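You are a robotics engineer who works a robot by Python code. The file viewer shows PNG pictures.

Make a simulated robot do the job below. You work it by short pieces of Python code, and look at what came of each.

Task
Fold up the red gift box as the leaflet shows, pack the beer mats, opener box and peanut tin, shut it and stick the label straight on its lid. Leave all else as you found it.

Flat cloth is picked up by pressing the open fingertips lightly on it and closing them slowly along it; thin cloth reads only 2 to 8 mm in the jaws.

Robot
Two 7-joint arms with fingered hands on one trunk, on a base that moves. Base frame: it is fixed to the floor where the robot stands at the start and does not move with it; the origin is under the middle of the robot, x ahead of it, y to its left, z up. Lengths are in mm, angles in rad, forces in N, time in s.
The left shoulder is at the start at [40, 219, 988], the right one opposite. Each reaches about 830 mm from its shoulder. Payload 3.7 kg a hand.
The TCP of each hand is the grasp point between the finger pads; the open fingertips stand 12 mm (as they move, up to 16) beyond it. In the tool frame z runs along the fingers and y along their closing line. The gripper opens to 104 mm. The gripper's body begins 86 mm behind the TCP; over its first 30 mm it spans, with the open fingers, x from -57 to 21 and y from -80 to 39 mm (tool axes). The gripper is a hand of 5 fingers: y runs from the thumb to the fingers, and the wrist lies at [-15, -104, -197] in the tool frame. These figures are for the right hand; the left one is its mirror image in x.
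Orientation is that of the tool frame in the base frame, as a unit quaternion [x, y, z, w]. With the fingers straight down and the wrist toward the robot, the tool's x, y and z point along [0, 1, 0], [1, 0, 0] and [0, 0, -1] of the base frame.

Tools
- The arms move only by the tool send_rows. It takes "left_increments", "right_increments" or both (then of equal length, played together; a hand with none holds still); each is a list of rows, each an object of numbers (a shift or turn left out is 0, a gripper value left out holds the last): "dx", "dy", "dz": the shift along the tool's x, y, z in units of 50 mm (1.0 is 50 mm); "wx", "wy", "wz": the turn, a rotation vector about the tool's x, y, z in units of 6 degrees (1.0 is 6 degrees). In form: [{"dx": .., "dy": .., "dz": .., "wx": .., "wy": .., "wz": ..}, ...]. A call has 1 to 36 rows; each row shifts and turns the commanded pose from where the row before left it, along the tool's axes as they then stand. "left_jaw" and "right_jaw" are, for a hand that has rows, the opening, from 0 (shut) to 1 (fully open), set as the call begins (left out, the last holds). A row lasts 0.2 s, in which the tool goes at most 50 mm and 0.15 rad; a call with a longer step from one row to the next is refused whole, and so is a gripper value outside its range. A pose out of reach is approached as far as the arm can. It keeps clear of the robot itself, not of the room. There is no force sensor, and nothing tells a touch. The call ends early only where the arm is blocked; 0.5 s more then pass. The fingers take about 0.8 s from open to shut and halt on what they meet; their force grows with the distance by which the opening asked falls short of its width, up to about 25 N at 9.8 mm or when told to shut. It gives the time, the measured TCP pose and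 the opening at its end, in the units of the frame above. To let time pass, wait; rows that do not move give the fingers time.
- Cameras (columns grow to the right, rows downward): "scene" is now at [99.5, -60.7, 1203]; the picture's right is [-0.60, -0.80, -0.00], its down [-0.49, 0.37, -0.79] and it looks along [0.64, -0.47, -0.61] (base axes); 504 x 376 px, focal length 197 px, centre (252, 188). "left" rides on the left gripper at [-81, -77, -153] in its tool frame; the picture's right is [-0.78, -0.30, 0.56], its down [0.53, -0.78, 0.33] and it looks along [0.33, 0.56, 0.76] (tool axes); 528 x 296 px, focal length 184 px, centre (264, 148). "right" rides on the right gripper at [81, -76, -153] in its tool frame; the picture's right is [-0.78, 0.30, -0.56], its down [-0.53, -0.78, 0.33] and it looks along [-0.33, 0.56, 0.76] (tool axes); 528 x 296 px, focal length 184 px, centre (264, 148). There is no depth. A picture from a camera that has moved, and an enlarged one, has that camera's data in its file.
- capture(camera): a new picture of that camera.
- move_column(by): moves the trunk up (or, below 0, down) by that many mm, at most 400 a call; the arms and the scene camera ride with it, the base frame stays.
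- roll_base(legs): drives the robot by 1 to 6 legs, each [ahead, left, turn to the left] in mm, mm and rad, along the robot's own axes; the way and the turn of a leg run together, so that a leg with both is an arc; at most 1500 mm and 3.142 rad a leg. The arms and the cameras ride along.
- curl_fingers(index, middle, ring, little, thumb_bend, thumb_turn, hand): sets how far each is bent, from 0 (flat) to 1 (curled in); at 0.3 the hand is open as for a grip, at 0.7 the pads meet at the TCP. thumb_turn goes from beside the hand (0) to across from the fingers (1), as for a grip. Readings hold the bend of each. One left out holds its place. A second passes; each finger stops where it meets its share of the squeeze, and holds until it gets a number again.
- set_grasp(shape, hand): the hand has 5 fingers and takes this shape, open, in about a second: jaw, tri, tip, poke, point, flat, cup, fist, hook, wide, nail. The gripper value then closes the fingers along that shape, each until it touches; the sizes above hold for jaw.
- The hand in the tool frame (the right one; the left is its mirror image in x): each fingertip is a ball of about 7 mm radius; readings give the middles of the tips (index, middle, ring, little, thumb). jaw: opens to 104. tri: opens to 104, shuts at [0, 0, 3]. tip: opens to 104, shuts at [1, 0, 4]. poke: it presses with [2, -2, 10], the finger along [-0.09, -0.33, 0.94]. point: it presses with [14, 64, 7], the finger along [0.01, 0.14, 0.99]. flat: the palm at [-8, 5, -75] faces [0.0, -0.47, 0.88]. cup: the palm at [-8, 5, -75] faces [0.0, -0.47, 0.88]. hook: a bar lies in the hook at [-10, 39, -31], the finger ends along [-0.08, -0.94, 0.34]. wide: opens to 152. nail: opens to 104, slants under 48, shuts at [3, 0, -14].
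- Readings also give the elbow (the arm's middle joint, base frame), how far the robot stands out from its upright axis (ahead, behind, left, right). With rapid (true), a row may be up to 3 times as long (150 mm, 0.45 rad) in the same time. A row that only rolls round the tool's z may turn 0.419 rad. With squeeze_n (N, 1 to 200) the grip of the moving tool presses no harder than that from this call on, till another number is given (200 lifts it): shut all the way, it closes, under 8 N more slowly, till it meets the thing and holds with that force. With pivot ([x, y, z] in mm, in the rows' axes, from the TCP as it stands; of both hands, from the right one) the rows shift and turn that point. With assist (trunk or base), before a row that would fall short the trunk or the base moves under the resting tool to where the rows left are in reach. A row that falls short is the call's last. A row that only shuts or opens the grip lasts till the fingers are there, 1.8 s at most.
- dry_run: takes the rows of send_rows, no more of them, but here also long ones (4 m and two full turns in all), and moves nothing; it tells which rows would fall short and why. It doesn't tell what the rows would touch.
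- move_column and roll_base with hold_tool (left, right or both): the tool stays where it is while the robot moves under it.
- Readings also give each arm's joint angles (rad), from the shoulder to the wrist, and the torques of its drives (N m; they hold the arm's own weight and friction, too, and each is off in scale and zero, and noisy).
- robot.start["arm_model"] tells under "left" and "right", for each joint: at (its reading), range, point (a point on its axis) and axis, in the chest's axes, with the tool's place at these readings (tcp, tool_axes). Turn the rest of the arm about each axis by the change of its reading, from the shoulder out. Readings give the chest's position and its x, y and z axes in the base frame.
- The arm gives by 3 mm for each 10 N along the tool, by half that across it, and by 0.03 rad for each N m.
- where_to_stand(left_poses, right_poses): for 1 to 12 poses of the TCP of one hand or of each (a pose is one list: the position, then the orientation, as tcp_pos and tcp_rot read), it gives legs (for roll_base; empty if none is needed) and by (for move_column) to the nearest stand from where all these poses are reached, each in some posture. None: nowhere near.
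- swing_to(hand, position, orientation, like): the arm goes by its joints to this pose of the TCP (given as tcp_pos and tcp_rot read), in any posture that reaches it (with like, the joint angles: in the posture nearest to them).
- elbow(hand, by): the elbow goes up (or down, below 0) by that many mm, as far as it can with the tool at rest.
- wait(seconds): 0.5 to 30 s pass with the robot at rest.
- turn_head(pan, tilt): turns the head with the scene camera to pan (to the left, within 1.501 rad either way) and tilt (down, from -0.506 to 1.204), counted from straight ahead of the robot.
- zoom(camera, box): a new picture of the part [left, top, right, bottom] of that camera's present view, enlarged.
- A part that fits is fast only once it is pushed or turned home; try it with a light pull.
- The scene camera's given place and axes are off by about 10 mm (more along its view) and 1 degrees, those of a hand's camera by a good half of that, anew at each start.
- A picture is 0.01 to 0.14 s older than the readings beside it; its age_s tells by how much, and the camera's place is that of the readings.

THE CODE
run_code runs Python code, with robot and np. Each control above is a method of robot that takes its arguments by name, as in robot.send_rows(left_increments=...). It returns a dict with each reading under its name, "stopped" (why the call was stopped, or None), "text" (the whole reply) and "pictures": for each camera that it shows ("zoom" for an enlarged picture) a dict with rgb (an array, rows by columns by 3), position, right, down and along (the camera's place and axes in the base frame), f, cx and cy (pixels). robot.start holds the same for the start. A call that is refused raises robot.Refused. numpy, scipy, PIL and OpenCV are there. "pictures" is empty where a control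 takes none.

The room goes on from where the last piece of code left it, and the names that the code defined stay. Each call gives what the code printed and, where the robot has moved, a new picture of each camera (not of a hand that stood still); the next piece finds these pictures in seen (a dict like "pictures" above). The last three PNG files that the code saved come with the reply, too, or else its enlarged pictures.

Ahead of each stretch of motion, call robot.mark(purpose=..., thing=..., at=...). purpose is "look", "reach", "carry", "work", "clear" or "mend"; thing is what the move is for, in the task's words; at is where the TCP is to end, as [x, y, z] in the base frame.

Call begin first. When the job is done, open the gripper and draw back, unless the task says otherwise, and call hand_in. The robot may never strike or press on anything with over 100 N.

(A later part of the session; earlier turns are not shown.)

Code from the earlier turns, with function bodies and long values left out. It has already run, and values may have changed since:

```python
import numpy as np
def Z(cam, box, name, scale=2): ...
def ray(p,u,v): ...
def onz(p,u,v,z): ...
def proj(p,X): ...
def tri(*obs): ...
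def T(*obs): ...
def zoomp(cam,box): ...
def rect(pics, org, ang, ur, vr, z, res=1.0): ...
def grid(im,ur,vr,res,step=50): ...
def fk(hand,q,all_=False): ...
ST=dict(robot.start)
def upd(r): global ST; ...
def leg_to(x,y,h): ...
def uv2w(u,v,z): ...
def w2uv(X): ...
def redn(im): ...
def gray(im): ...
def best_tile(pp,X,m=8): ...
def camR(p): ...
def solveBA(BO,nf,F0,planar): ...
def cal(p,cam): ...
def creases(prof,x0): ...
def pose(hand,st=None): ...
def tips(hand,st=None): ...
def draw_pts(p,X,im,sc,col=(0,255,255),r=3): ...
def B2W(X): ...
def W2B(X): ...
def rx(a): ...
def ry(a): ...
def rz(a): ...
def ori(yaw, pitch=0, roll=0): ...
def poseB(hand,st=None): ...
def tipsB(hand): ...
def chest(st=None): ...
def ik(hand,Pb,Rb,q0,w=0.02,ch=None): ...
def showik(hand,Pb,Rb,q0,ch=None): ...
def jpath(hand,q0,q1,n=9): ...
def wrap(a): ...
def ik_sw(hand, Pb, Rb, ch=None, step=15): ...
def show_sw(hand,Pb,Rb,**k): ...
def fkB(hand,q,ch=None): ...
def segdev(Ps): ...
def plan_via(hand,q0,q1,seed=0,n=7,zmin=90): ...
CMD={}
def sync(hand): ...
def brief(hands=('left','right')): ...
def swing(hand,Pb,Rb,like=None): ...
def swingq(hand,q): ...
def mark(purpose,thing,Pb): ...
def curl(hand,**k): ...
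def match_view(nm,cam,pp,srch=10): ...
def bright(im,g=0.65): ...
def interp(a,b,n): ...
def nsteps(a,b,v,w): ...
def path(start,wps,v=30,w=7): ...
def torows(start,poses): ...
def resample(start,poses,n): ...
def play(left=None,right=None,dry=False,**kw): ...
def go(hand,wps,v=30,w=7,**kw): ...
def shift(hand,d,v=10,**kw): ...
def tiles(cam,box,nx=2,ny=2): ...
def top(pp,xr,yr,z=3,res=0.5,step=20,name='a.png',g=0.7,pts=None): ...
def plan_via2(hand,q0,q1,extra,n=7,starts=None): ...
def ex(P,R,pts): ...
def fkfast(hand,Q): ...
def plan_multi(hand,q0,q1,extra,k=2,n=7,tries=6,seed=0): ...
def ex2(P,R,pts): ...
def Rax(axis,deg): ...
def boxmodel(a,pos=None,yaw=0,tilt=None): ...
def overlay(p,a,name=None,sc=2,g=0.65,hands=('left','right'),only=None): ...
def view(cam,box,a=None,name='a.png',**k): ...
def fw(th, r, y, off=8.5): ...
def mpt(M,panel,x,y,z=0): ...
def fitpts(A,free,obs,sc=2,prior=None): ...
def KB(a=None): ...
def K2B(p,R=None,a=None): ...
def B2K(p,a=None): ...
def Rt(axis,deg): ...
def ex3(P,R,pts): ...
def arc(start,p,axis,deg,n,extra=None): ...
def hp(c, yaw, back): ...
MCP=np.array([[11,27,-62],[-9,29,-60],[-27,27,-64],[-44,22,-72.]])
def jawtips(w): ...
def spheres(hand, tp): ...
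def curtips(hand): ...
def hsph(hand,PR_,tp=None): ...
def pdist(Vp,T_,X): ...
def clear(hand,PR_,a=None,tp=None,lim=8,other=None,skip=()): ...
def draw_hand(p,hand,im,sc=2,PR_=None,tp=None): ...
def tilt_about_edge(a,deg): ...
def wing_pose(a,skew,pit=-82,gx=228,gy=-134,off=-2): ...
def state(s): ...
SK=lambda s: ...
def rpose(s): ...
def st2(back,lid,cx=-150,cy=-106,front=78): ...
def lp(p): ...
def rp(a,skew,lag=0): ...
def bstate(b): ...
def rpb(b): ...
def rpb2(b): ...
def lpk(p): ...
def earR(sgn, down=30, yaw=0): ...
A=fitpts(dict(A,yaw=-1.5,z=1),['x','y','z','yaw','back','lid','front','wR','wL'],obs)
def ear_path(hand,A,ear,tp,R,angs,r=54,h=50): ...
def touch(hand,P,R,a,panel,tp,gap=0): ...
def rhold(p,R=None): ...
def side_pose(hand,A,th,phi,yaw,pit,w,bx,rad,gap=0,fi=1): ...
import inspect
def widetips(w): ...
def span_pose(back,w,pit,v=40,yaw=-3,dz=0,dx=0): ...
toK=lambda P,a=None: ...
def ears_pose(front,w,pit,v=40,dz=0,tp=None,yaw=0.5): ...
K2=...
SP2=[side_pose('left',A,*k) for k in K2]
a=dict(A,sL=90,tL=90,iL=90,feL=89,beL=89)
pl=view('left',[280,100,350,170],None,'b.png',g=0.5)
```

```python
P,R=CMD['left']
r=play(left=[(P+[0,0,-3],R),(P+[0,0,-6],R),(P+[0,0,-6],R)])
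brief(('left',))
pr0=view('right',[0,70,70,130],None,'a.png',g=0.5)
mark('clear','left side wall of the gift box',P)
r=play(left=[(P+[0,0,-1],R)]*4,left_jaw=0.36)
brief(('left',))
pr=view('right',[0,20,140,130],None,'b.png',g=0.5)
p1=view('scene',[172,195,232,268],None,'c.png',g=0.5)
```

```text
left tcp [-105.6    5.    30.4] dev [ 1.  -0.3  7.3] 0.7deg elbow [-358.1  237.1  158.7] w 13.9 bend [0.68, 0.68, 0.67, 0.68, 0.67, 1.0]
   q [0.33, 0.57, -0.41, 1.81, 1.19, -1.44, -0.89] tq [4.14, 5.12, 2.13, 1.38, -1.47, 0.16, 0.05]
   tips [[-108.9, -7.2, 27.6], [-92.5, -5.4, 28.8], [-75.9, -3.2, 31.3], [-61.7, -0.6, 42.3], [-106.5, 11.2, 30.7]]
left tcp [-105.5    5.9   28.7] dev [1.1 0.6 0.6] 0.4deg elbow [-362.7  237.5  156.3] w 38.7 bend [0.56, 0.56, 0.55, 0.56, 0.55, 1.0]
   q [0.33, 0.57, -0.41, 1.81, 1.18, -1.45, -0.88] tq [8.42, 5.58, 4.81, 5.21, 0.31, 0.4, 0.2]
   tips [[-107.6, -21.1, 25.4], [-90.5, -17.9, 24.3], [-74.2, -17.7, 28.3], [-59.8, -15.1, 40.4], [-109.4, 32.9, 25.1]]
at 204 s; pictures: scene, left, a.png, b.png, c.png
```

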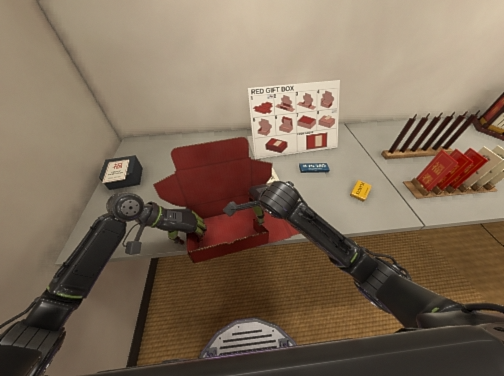

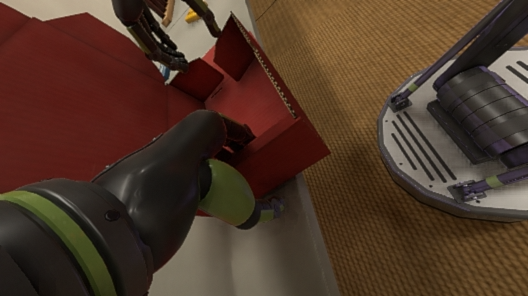

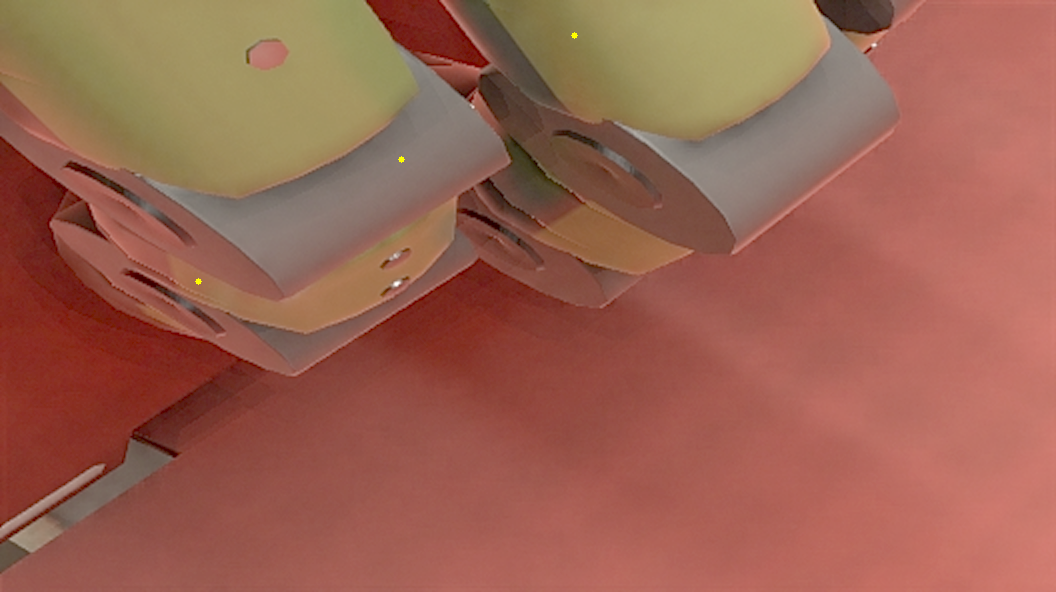

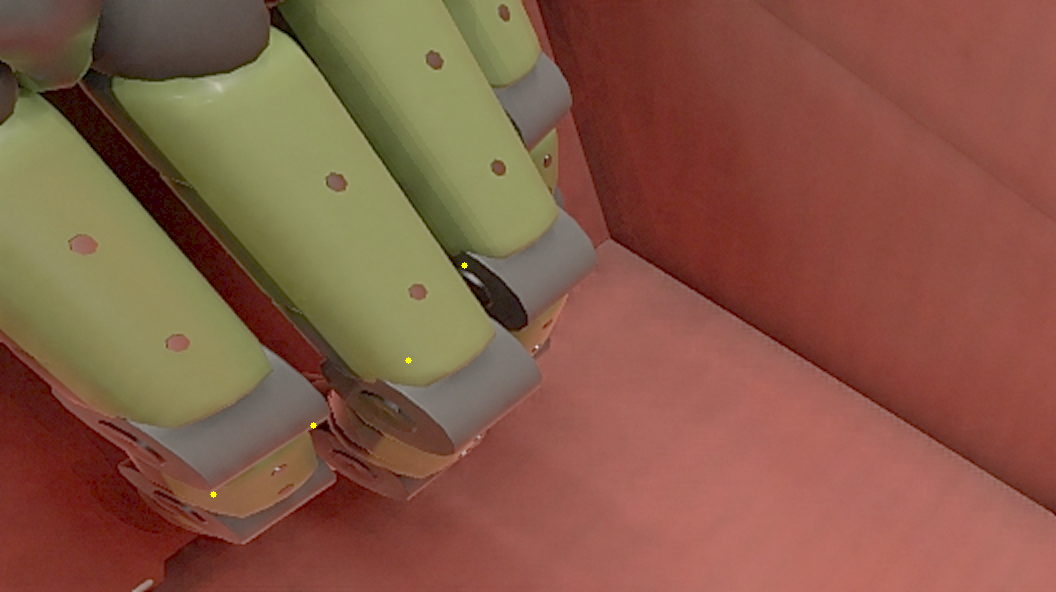

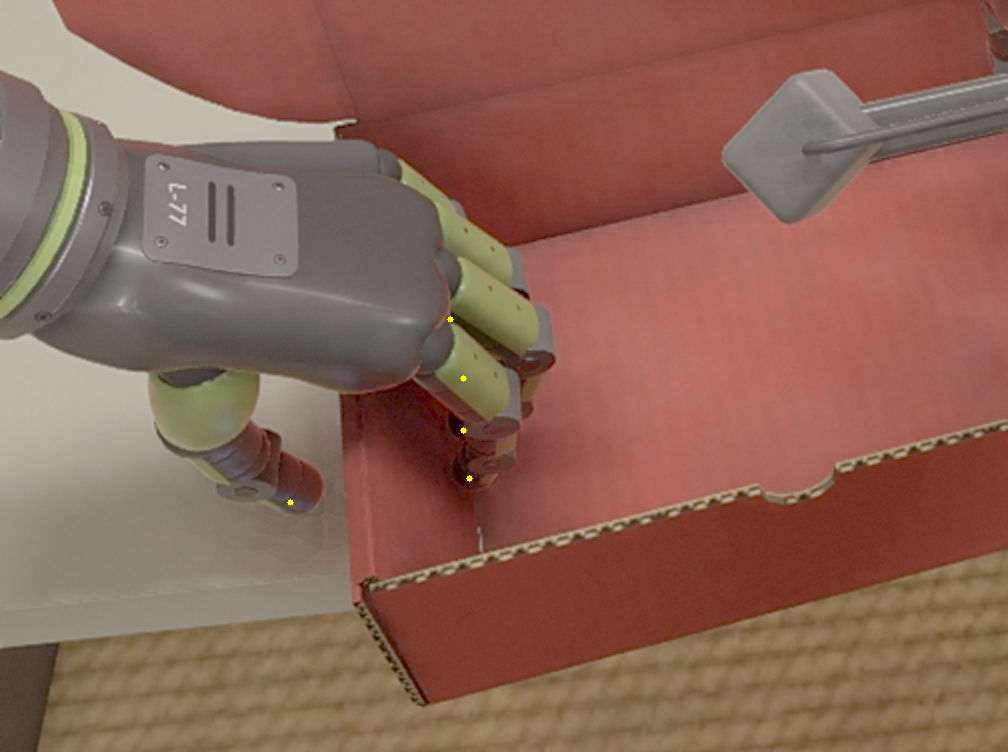

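```python
obs=[(pl,'sL',-77,196,412,158),(pl,'tL',-73.5,196.5,368,180),(pl,'tL',-73.5,203.5,328,125),(pl,'sL',-77,120,668,460)]
a=fitpts(dict(A,sL=92,tL=60,iL=115,y=A['y']-2),['x','y','sL','tL'],obs)
for uv in [(133,438),(175,455),(0,572),(240,362)]:
    X=W2B(onz(pr0,uv[0]/2,uv[1]/2,780+4.5)) if 'z' in inspect.signature(onz).parameters or True else None
    print(uv,toK(X).round(1))
for nm,uv in [('tabcorner',(122,465)),('tabroot',(133,430)),('white',(100,468))]:
    for z in (2,4.5,7,10):
        print(nm,z,toK(W2B(onz(pr0,uv[0]/2,uv[1]/2,780+z))).round(1))
```

```text
{'x': -75.9, 'y': -114.2, 'sL': 92.3, 'tL': 69.0} res [0.7, 0.2, 0.5, 0.2]
(133, 438) [-26.6 111.3   4.5]
(175, 455) [-26.3 108.5   4.5]
(0, 572) [-40.5 108.2   4.5]
(240, 362) [-16.9 111.9   4.5]
tabcorner 2 [-28.4 111.4   2. ]
tabcorner 4.5 [-28.9 110.    4.5]
tabcorner 7 [-29.5 108.6   7. ]
tabcorner 10 [-30.1 106.8  10. ]
tabroot 2 [-25.4 113.2   2. ]
tabroot 4.5 [-26.  111.8   4.5]
tabroot 7 [-26.6 110.3   7. ]
tabroot 10 [-27.3 108.6  10. ]
white 2 [-29.4 112.1   2. ]
white 4.5 [-29.9 110.7   4.5]
white 7 [-30.4 109.2   7. ]
white 10 [-31.1 107.5  10. ]
at 204 s; pictures: none, as the robot has not moved
```

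```python
mark('work','left inner side wall of the gift box',P)
P,R=CMD['left']
r=play(left=[(P+[0,-1,0],R)]*5,left_jaw=17/104,squeeze_n=7)
brief(('left',))
pr=view('right',[0,70,70,130],None,'a.png',g=0.5)
pl=view('left',[280,100,350,170],None,'b.png',g=0.5)
p1=view('scene',[182,222,212,268],None,'c.png',g=0.5)
```

```text
left tcp [-105.4    5.6   28.3] dev [1.2 1.3 0.2] 0.4deg elbow [-361.7  237.1  159. ] w 23.1 bend [0.62, 0.62, 0.62, 0.65, 0.62, 1.0]
   q [0.33, 0.57, -0.41, 1.81, 1.18, -1.44, -0.88] tq [8.8, 5.12, 5.0, 5.27, 0.18, 0.4, 0.19]
   tips [[-109.3, -12.6, 25.6], [-91.6, -10.8, 25.3], [-75.6, -8.2, 28.2], [-60.6, -4.2, 40.5], [-108.6, 16.7, 27.1]]
at 206 s; pictures: scene, left, a.png, b.png, c.png
```

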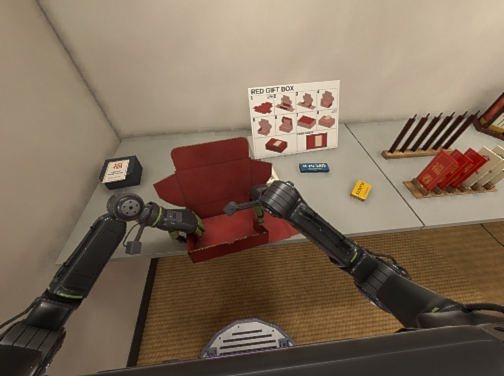

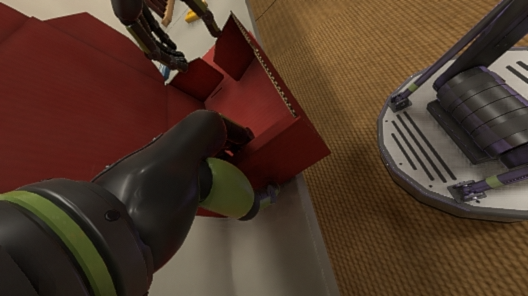

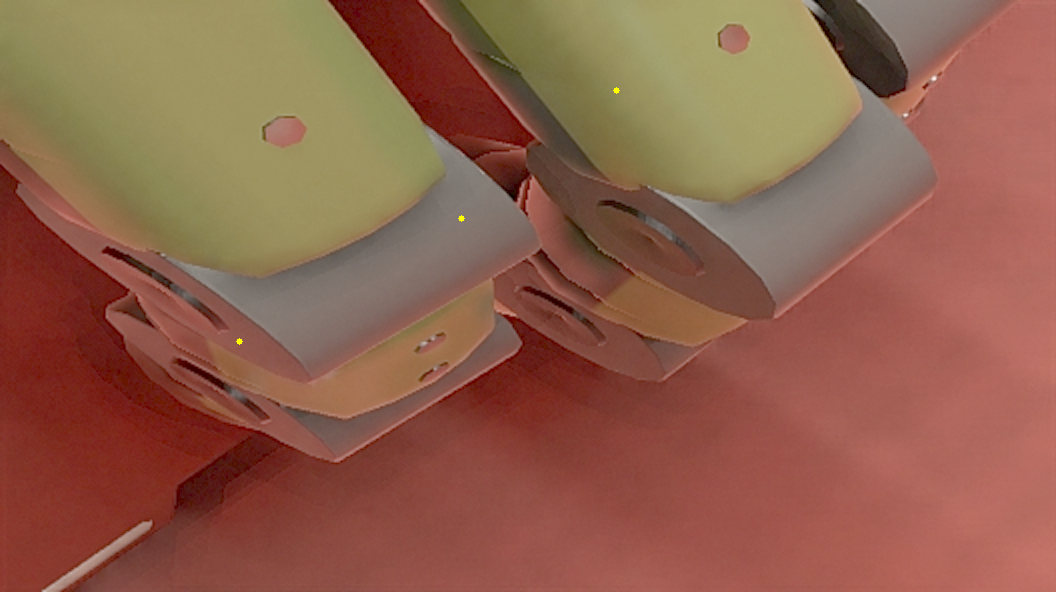

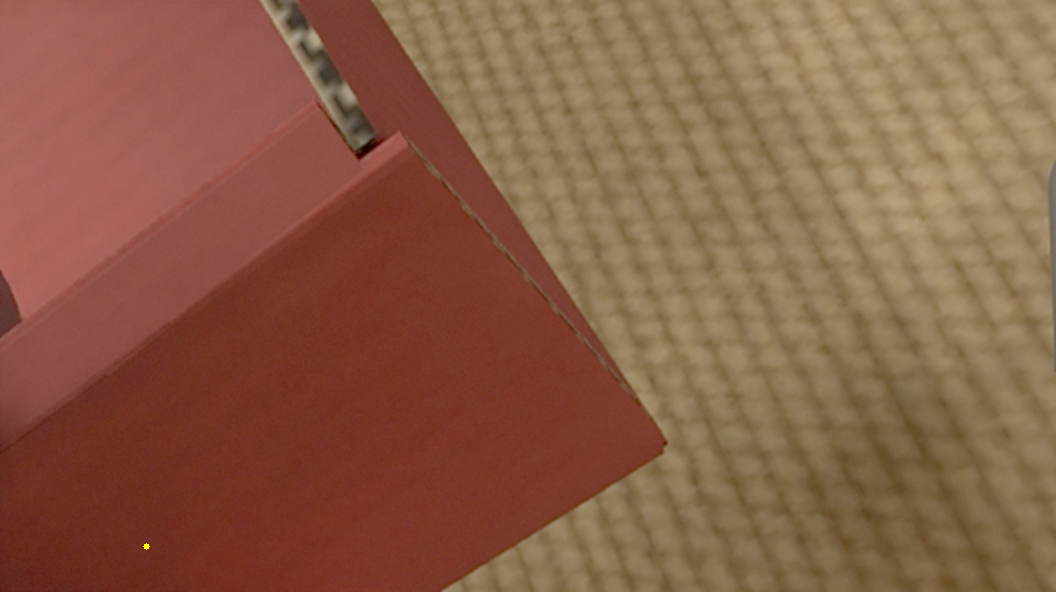

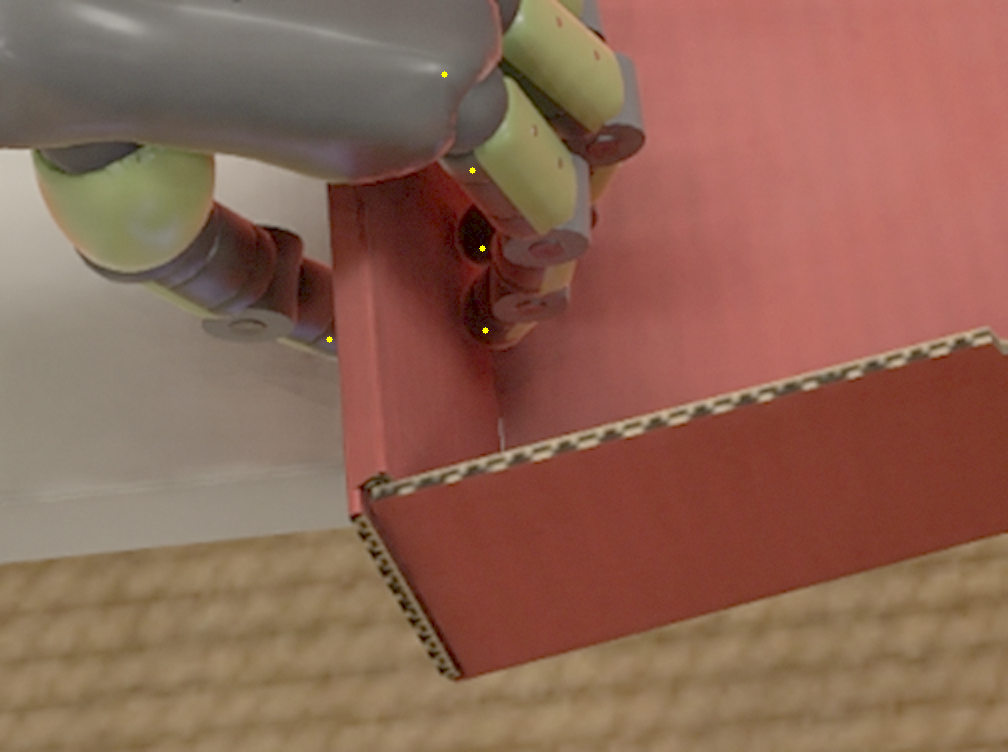

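```python
P,R=CMD['left']
r=play(left=[(P,R)]*6,left_jaw=17/104,squeeze_n=14)
brief(('left',))
pr=view('right',[0,70,70,130],None,'a.png',g=0.5)
pl=view('left',[280,100,350,170],None,'b.png',g=0.5)
p1=view('scene',[182,222,212,268],None,'c.png',g=0.5)
```

```text
left tcp [-105.3    5.8   28.7] dev [1.3 1.6 0.6] 0.4deg elbow [-361.6  235.7  160.9] w 19.0 bend [0.63, 0.63, 0.63, 0.63, 0.63, 1.0]
   q [0.33, 0.57, -0.41, 1.81, 1.18, -1.45, -0.88] tq [8.85, 5.98, 4.74, 5.11, 0.22, 0.39, 0.18]
   tips [[-109.6, -11.7, 25.1], [-92.2, -8.9, 25.0], [-76.2, -6.8, 28.7], [-60.0, -7.4, 40.7], [-107.7, 21.8, 26.1]]
at 207 s; pictures: scene, left, a.png, b.png, c.png
```

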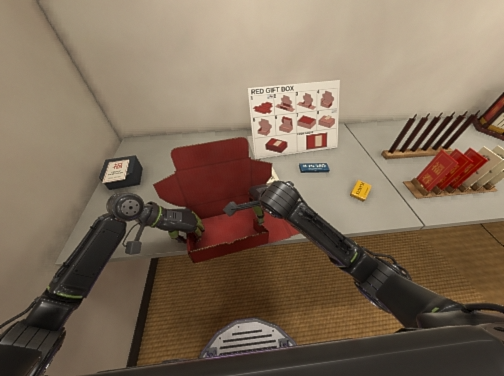

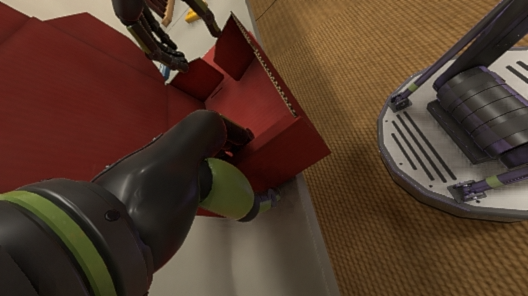

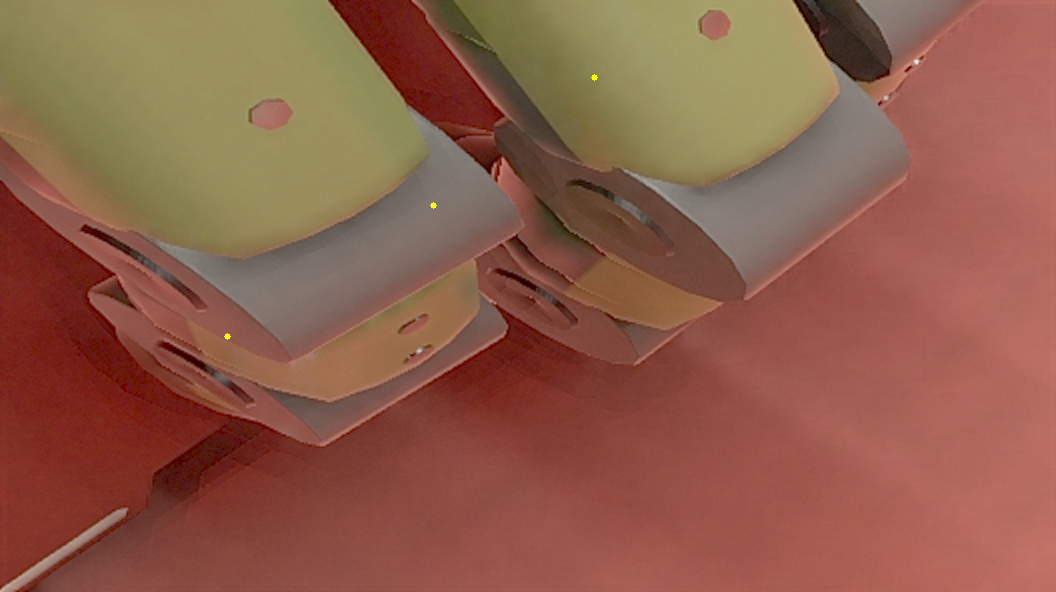

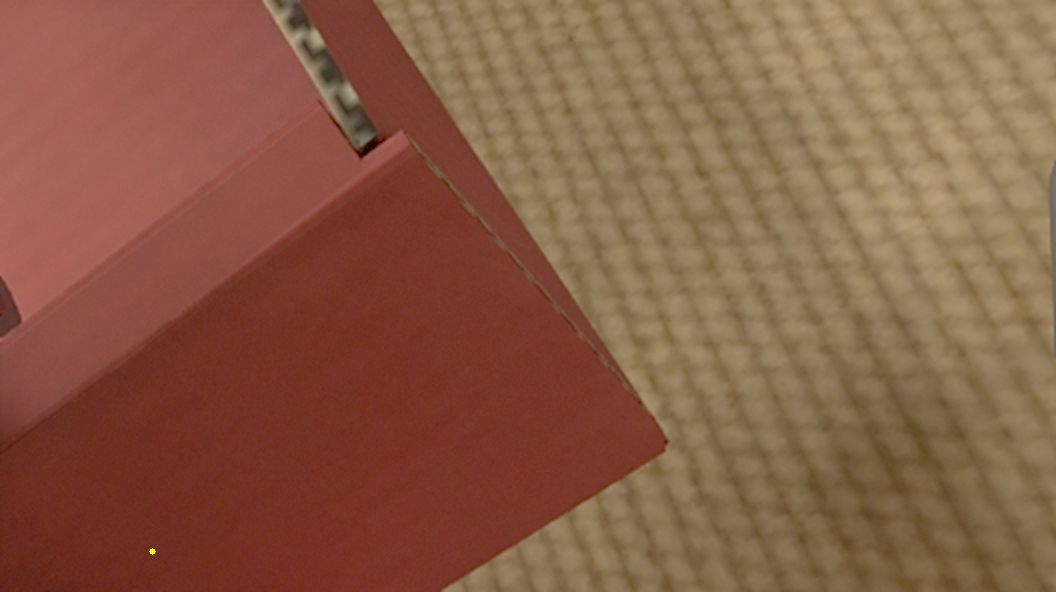

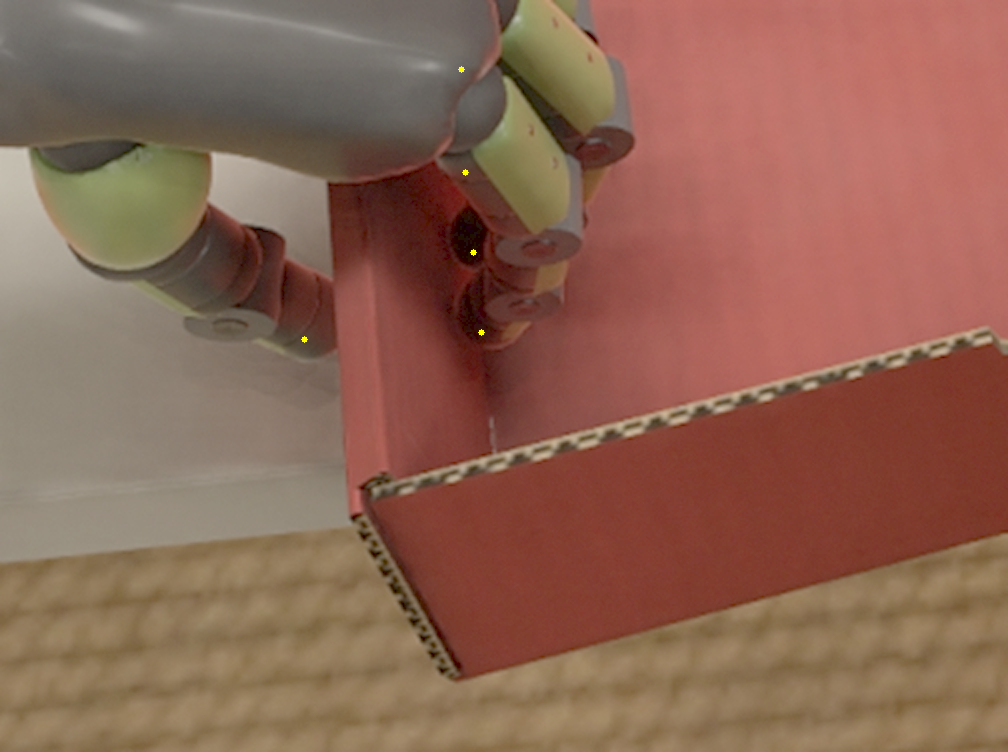

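```python
P,R=CMD['left']
d=KB(A)[0]@np.array([0,1.,0])
r=play(left=[(P+d*1,R),(P+d*2,R),(P+d*3,R),(P+d*3,R)])
brief(('left',))
pr=view('right',[0,70,70,130],None,'a.png',g=0.5)
pl=view('left',[280,100,350,170],None,'b.png',g=0.5)
p1=view('scene',[182,222,212,268],None,'c.png',g=0.5)
```

```text
left tcp [-106.6    6.1   29.3] dev [ 0.4 -1.1  1.2] 0.5deg elbow [-364.6  240.   161.2] w 17.0 bend [0.63, 0.63, 0.64, 0.63, 0.63, 1.0]
   q [0.32, 0.57, -0.4, 1.81, 1.19, -1.44, -0.89] tq [8.83, 6.58, 4.64, 4.75, -0.18, 0.25, 0.13]
   tips [[-109.6, -10.9, 23.7], [-92.6, -7.9, 25.3], [-77.5, -6.5, 29.3], [-62.0, -6.0, 41.5], [-108.6, 22.8, 26.0]]
at 209 s; pictures: scene, a.png, b.png, c.png
```

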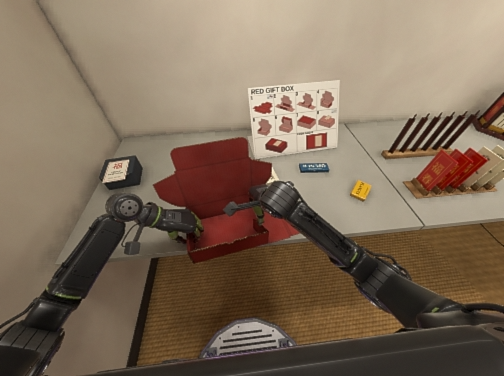

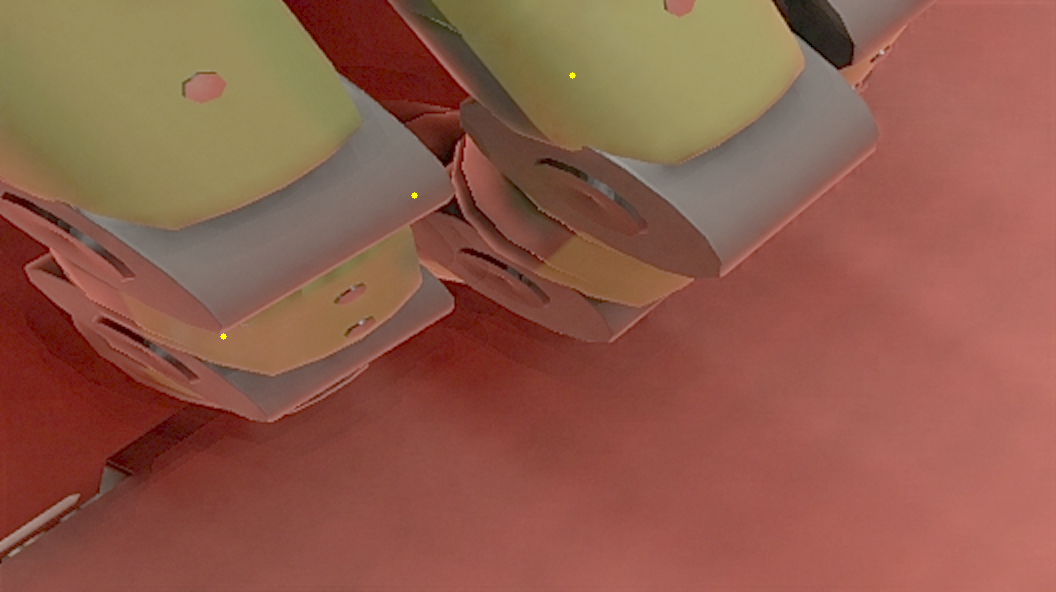

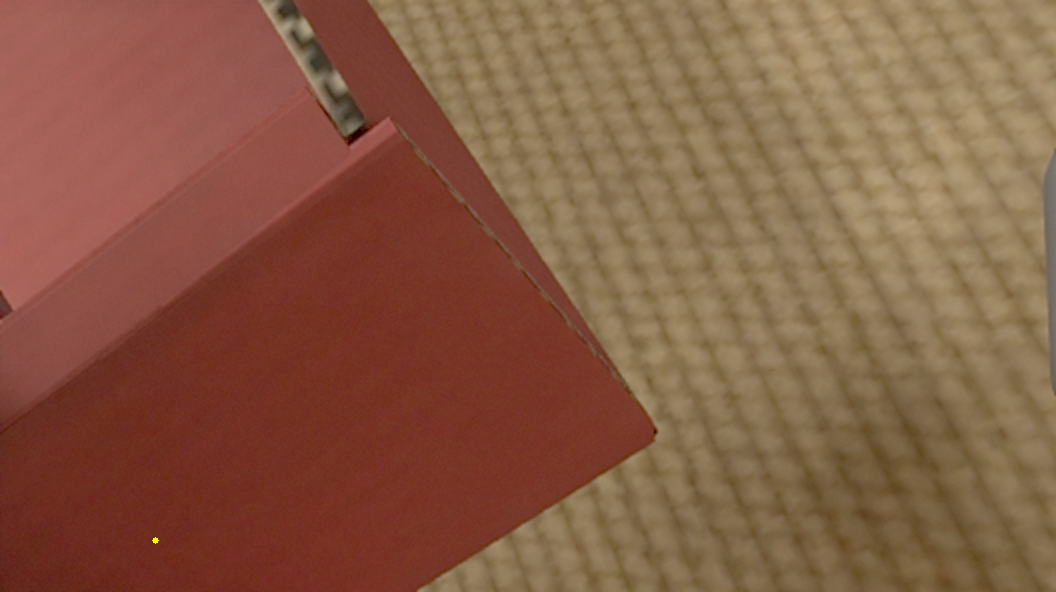

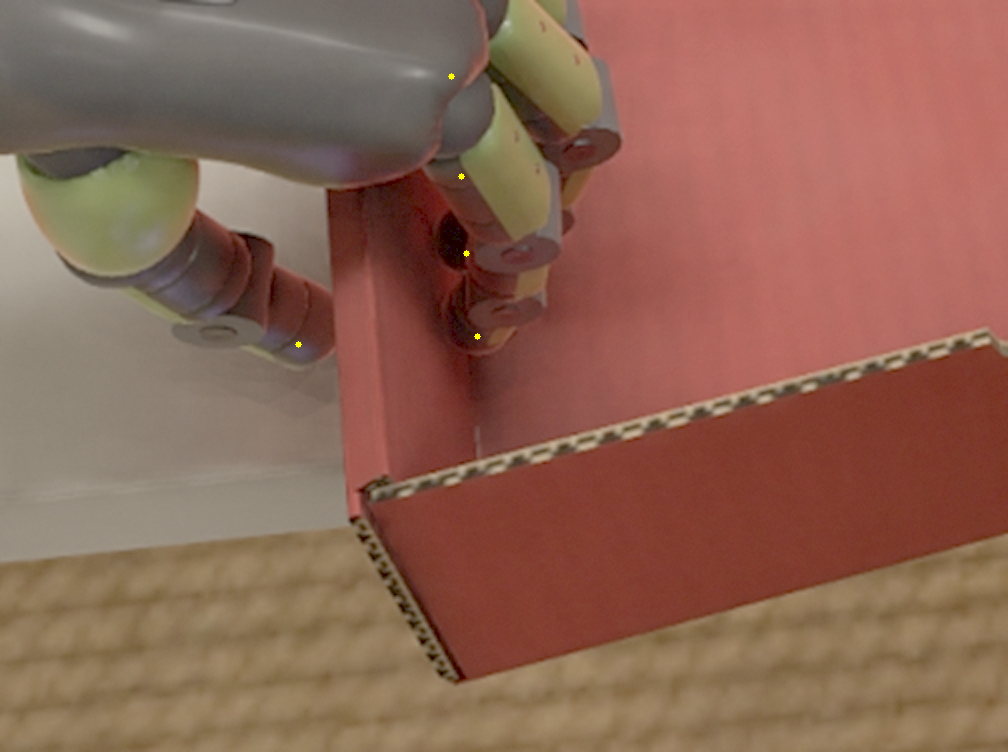

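```python
P,R=CMD['left']
mark('work','left side wall of the gift box',P-d*4)
r=play(left=[(P-d*2,R),(P-d*4,R),(P-d*4,R),(P-d*4,R)],left_jaw=0.0,squeeze_n=200)
brief(('left',))
P0,R0=CMD['right']
mid=(np.array([-172.,-105,122]),ori(3,0))
mark('reach','top of the left side wall of the gift box',mid[0])
r=go('right',[(P0+[-3,0,30],R0,15),mid],v=32,w=6)
r=upd(robot.set_grasp(shape='fist',hand='right'))
brief(); print(ST['right_fingertips'])
a=dict(A,sL=90,tL=69,iL=111,feL=90,beL=90)
pr=view('right',[0,0,400,260],a,'a.png',g=0.55)
pl=view('left',[180,0,420,200],a,'b.png',g=0.55)
p1=view('scene',[145,130,315,275],a,'c.png')
```

```text
left tcp [-105.7    5.6   26.9] dev [ 0.7  2.3 -1.2] 0.3deg elbow [-360.9  236.4  155.7] w 9.8 bend [0.67, 0.67, 0.67, 0.69, 0.68, 1.0]
   q [0.33, 0.57, -0.41, 1.81, 1.18, -1.45, -0.88] tq [9.3, 3.33, 4.48, 5.66, 1.11, 0.97, 0.29]
   tips [[-109.2, -7.6, 23.1], [-93.1, -5.5, 24.0], [-76.9, -4.1, 27.2], [-61.8, 0.3, 38.5], [-107.4, 11.6, 24.3]]
left tcp [-106.6    3.9   28.9] dev [-0.2  0.6  0.8] 0.5deg elbow [-360.   237.4  157.6] w 8.0 bend [0.66, 0.67, 0.68, 0.7, 0.69, 1.0]
   q [0.33, 0.57, -0.41, 1.82, 1.18, -1.44, -0.88] tq [8.76, 4.28, 4.72, 5.08, 0.5, 0.63, 0.18]
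   tips [[-111.5, -9.7, 25.1], [-94.5, -6.4, 26.4], [-78.0, -2.5, 29.6], [-64.1, 0.0, 40.8], [-108.2, 9.6, 26.8]]
right tcp [-171.4 -105.8  120.1] dev [ 0.6 -0.8 -1.9] 0.4deg elbow [-357.6 -321.9  113.9] w 0.2 bend [0.99, 0.97, 0.98, 0.95, 0.88, 0.64]
   q [0.33, -0.08, -0.97, 2.17, -0.31, -2.01, 0.75] tq [7.11, -5.88, 1.36, 4.35, -0.32, 0.49, -0.02]
   tips [[-178.4, -100.5, 176.1], [-178.4, -114.7, 172.3], [-179.7, -130.8, 180.3], [-180.4, -143.9, 179.7], [-150.1, -83.7, 139.9]]
[[5.4, -7.0, -56.0], [-8.8, -7.7, -52.1], [-24.8, -9.8, -60.0], [-37.9, -11.1, -59.4], [21.0, 22.2, -20.0]]
at 214 s; pictures: scene, right, left, a.png, b.png, c.png
```

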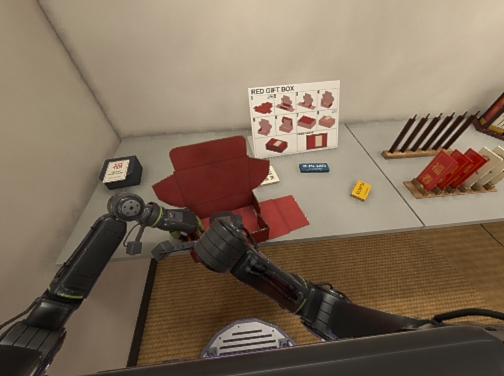

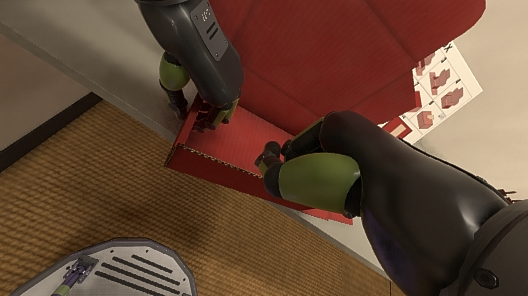

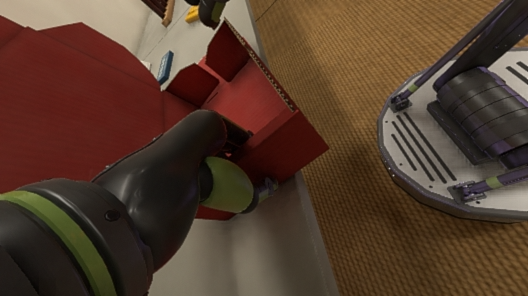

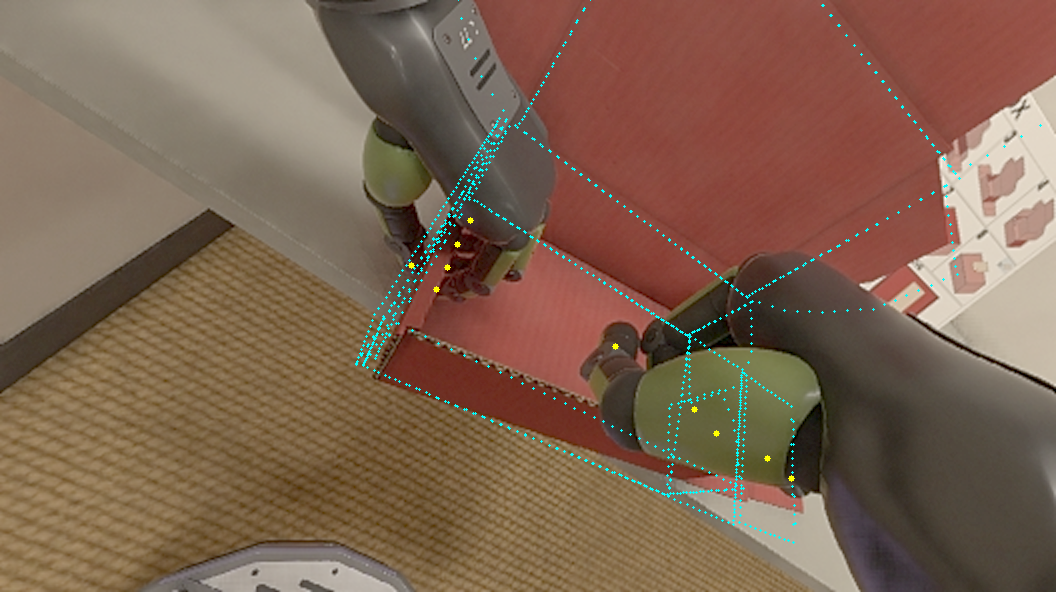

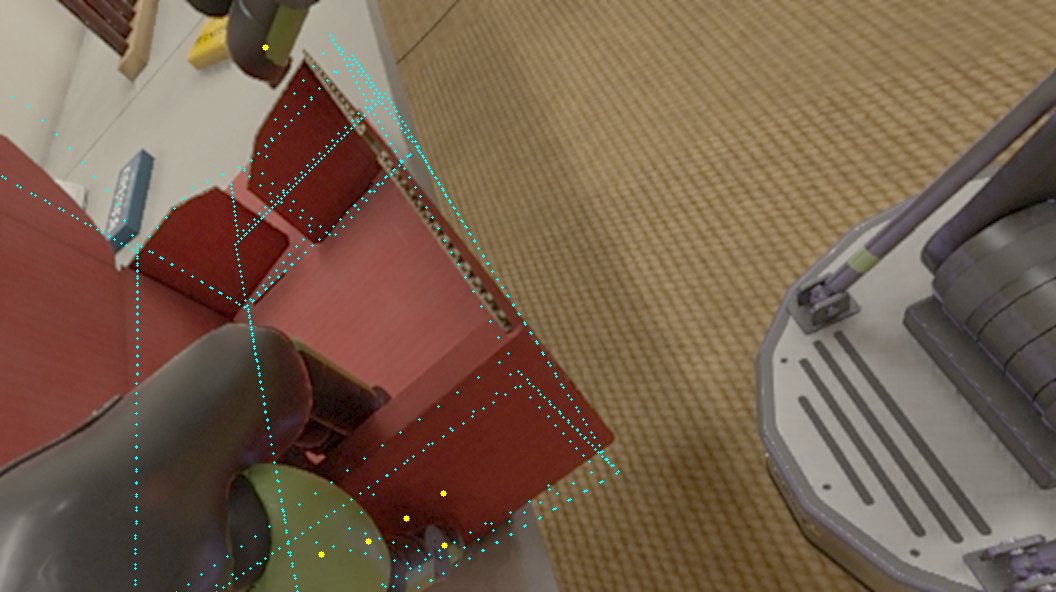

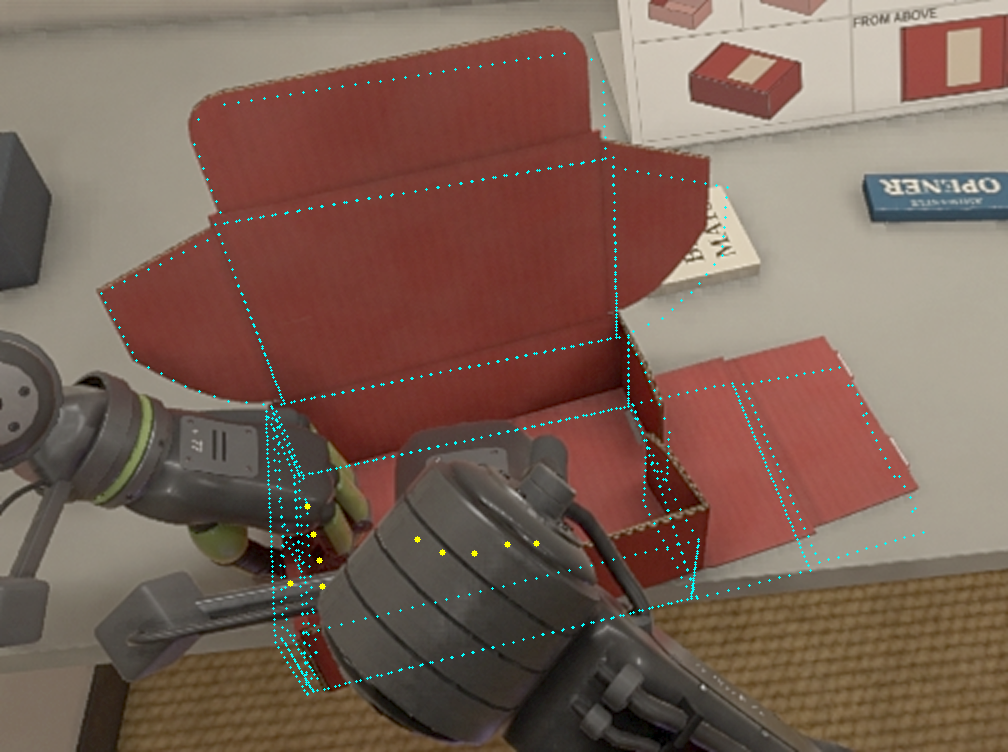

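```python
obs=[(p1,'wR',272,-176,711,158),(p1,'wR',218,-176,708,234),(p1,'wL',218,176,132,359),(p1,'wL',272,176,96,291),(p1,'iR',70.5,-278,824,336),(p1,'iR',-70.5,-278,918,488),(p1,'back',153,-116.5,622,313),(p1,'front',-152,-116.5,708,504),(p1,'base',76,-116.5,625,386),
(pr,'front',-152,116.5,404,328),(pr,'front',-76,116.5,381,380),(pr,'iR',-70.5,-278,802,512),
(pl,'front',-152,-116.5,305,52),(pl,'sL',-77,196,520,324),(pl,'sL',-77,120,613,440),(pl,'feR',-135,-188.5,249,187),(pl,'beR',136,-188.5,222,187)]
a=fitpts(dict(A,sL=92,tL=69,iL=111,feL=90,beL=90,yaw=12),['x','y','yaw','front','back','sL','beR','feR'],obs)
overlay(pr,a,'a.png'); overlay(pl,a,'b.png')
print([toK(t,a).round(1).tolist() for t in tipsB('left')], toK(poseB('left')[0],a))
print(MCP)
```

```text
{'x': -68.2, 'y': -113.2, 'yaw': 12.7, 'front': 90.1, 'back': 85.4, 'sL': 92.5, 'beR': 89.3, 'feR': 104.1} res [0.7, 4.1, 3.6, 2.9, 2.3, 2.3, 2.2, 3.8, 3.4, 3.8, 1.0, 2.6, 1.2, 2.5, 1.4, 3.0, 4.7]
[[-19.5, 110.5, 25.1], [-2.2, 109.9, 26.4], [14.7, 110.1, 29.6], [28.9, 109.6, 40.8], [-12.0, 128.6, 26.8]] [-11.8 122.7  28.9]
[[ 11.  27. -62.]
 [ -9.  29. -60.]
 [-27.  27. -64.]
 [-44.  22. -72.]]
at 214 s; pictures: a.png, b.png
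```

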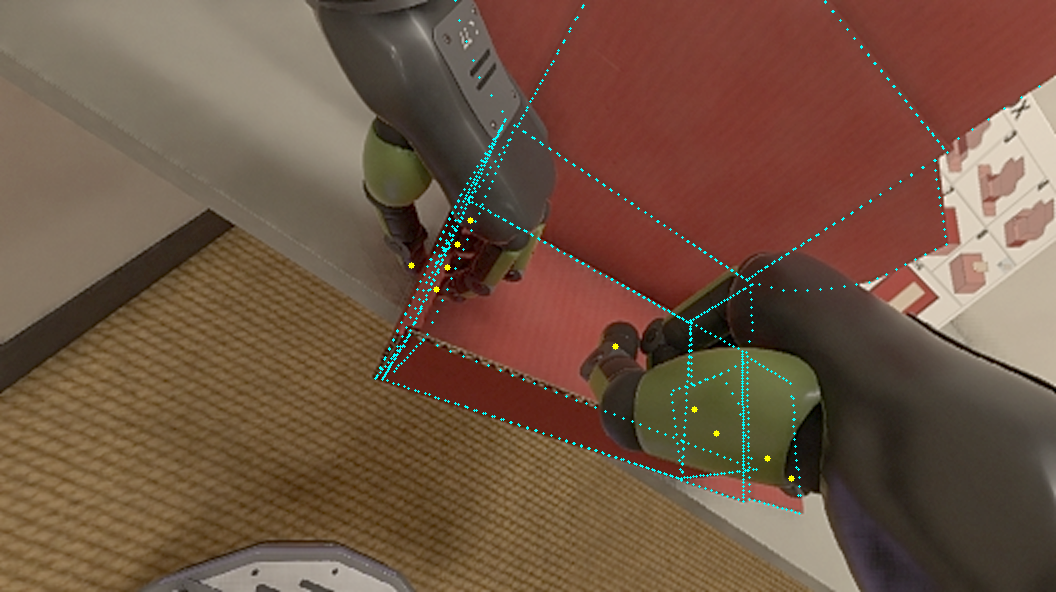

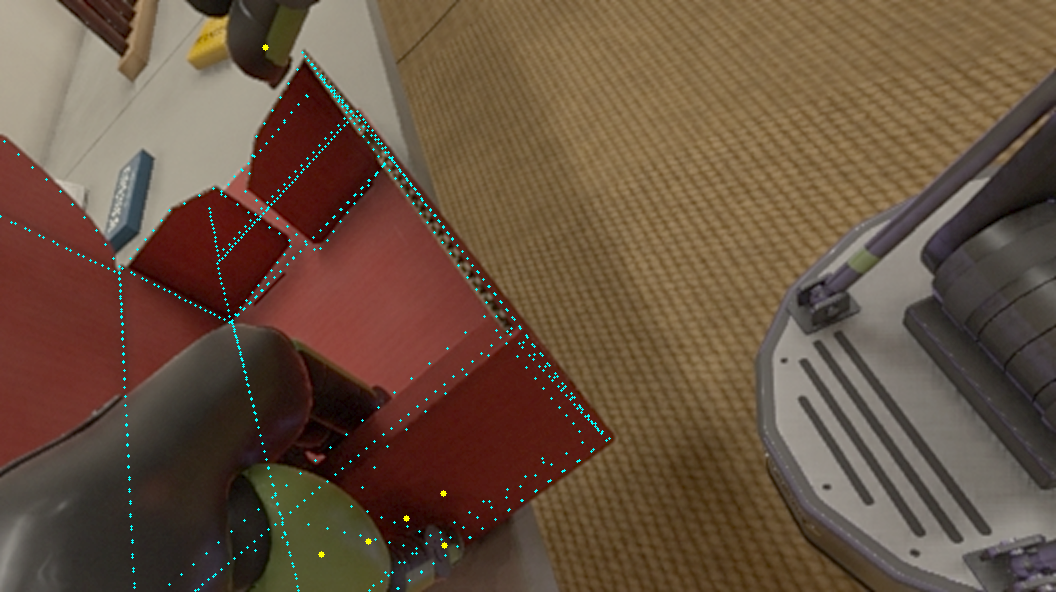

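```python
A.update({k:a[k] for k in ('x','y','yaw','front','back','beR','feR')})
A1=dict(A,x=-72,y=-110,yaw=-7)
Pk=toK(CMD['left'][0]); Rk=KB(A)[0].T@CMD['left'][1]
WL=[]
for s in np.linspace(0,1,7)[1:]:
    ai=dict(A,x=A['x']+(A1['x']-A['x'])*s,y=A['y']+(A1['y']-A['y'])*s,yaw=A['yaw']+(A1['yaw']-A['yaw'])*s)
    P,R=K2B(Pk,Rk,ai); WL.append((P+[0,0,-1.5],R))
FIST=np.array(ST['right_fingertips'],float)
S,N=spheres('right',FIST); 
for nm in ('index','middle','ring','little'): print(nm,S[N==nm][2].round(1))
pip=np.array([-26,22,-24.])
def fist_pose(a,dz,x=-52,y=114,yaw=30,pit=6):
    R=rz(a['yaw'])@ori(yaw,pit); return K2B((x,y,83+10+dz),a=a)-R@pip,R
hov=fist_pose(A1,26,x=-58)
WR=path(CMD['right'],[hov],v=22,w=6)
n=max(len(WR),len(WL)); WLr=resample(CMD['left'],WL,n); WRr=resample(CMD['right'],WR,n)
for l,r_ in zip(WLr,WRr):
    print(l[0].round(),r_[0].round(),clear('right',r_,None,FIST,other=hsph('left',l)[0]))
for dz in (0,-3): 
    q=fist_pose(A1,dz); print(q[0].round(),clear('right',q,dict(A1,sL=90,tL=69,iL=111,feL=90,beL=90),FIST,lim=6,other=hsph('left',WL[-1])[0]))
play(left=WLr,right=WRr,dry=True)
play(right=path(CMD['right'],[hov,fist_pose(A1,-25)],v=40),dry=True)
```

```text
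index [  7.3  10.6 -23.5   9. ]
middle [ -8.9  12.8 -21.3   9. ]
ring [-25.6   7.  -27.1   9. ]
little [-40.5  12.9 -38.4   9. ]
[-101.    5.   27.] [-168.  -86.  118.] {}
[-96.   7.  27.] [-164.  -67.  114.] {}
[-91.   9.  27.] [-160.  -49.  109.] {'OTHER:thumb_tip': 28}
[-85.  10.  27.] [-156.  -30.  105.] {'OTHER:thumb_tip': 26}
[-80.  11.  27.] [-152.  -11.  101.] {'OTHER:middle': 27}
[-74.  12.  27.] [-148.    8.   97.] {'OTHER:middle': 26}
[-69.  13.  27.] [-144.   27.   93.] {'OTHER:little': 21}
[-138.   26.   67.] {'front:middle': 5, 'feL:middle': 5, 'sL:middle': 1, 'tL:middle': 1, 'tL:ring': 4, 'iL:middle': 3, 'iL:ring': 4, 'OTHER:little': 8}
[-138.   26.   64.] {'front:middle': 3, 'front:ring': 6, 'feL:middle': 2, 'sL:middle': -2, 'tL:middle': -2, 'tL:ring': 1, 'iL:middle': 2, 'iL:ring': 1, 'OTHER:little': 7}
every row is in reach
left fingertips at the last pose, as now bent (base frame): [[528.0, -171.0, 802.0], [543.0, -179.0, 803.0], [558.0, -186.0, 807.0], [572.0, -193.0, 818.0], [543.0, -157.0, 804.0]]
right fingertips at the last pose, as now bent (base frame): [[462.0, -121.0, 926.0], [461.0, -136.0, 922.0], [459.0, -152.0, 930.0], [459.0, -165.0, 930.0], [493.0, -104.0, 893.0]]
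every row is in reach
right fingertips at the last pose, as now bent (base frame): [[467.0, -124.0, 875.0], [466.0, -139.0, 871.0], [465.0, -155.0, 879.0], [464.0, -168.0, 879.0], [498.0, -107.0, 842.0]]
at 214 s; pictures: scene
```

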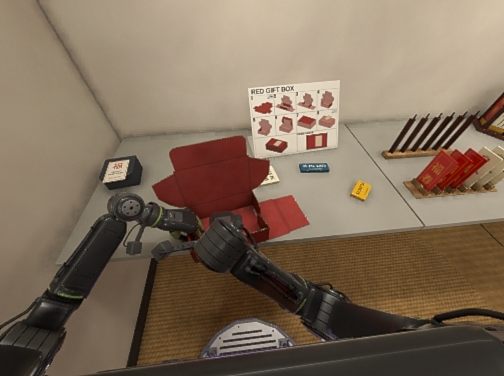

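```python
mark('carry','gift box',WLr[-1][0])
r=play(left=WLr,right=WRr)
brief()
r=play(left=[WLr[-1]]*4,left_jaw=12/104)
brief(('left',))
A=A1
a=dict(A,sL=90,tL=69,iL=111,feL=90,beL=90)
pr=view('right',[130,40,400,260],a,'a.png',g=0.55)
pl=view('left',[200,0,420,200],a,'b.png',g=0.55)
p1=view('scene',[145,130,315,275],a,'c.png')
```

```text
left tcp [-69.6  12.9  25.5] dev [-0.9  0.4 -1.1] 0.7deg elbow [-305.4  217.   180.1] w 8.3 bend [0.65, 0.68, 0.7, 0.7, 0.69, 1.0]
   q [0.56, 0.51, -0.51, 1.5, 1.32, -1.61, -1.27] tq [10.36, 4.23, 4.0, 5.11, 0.44, 0.16, 0.19]
   tips [[-78.7, 1.8, 21.7], [-61.8, -0.0, 22.4], [-44.9, -1.5, 26.3], [-30.8, -4.8, 37.4], [-69.2, 18.9, 23.4]]
right tcp [-145.4   26.3   88.7] dev [-1.8 -0.3 -4.1] 0.4deg elbow [-257.6 -310.1  181.1] w 96.0 bend [1.0, 1.0, 1.0, 1.0, 0.86, 0.85]
   q [0.74, -0.1, -1.35, 1.78, 0.07, -1.63, 1.06] tq [9.11, -5.89, 4.48, 4.51, -0.7, 0.41, 0.05]
   tips [[-158.4, 27.3, 146.1], [-153.6, 13.4, 146.1], [-150.5, -2.7, 149.6], [-147.0, -13.9, 154.4], [-138.4, 50.7, 109.9]]
left tcp [-69.8  12.8  25.4] dev [-1.1  0.2 -1.2] 0.6deg elbow [-305.4  217.   180.1] w 12.5 bend [0.63, 0.66, 0.68, 0.68, 0.66, 1.0]
   q [0.56, 0.51, -0.51, 1.5, 1.31, -1.61, -1.27] tq [10.79, 3.55, 4.35, 4.83, 0.51, 0.23, 0.2]
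   tips [[-80.1, -1.5, 21.5], [-62.7, -1.8, 22.7], [-45.2, -3.6, 24.6], [-30.7, -7.8, 37.1], [-70.3, 20.9, 23.5]]
at 217 s; pictures: scene, right, left, a.png, b.png, c.png
```

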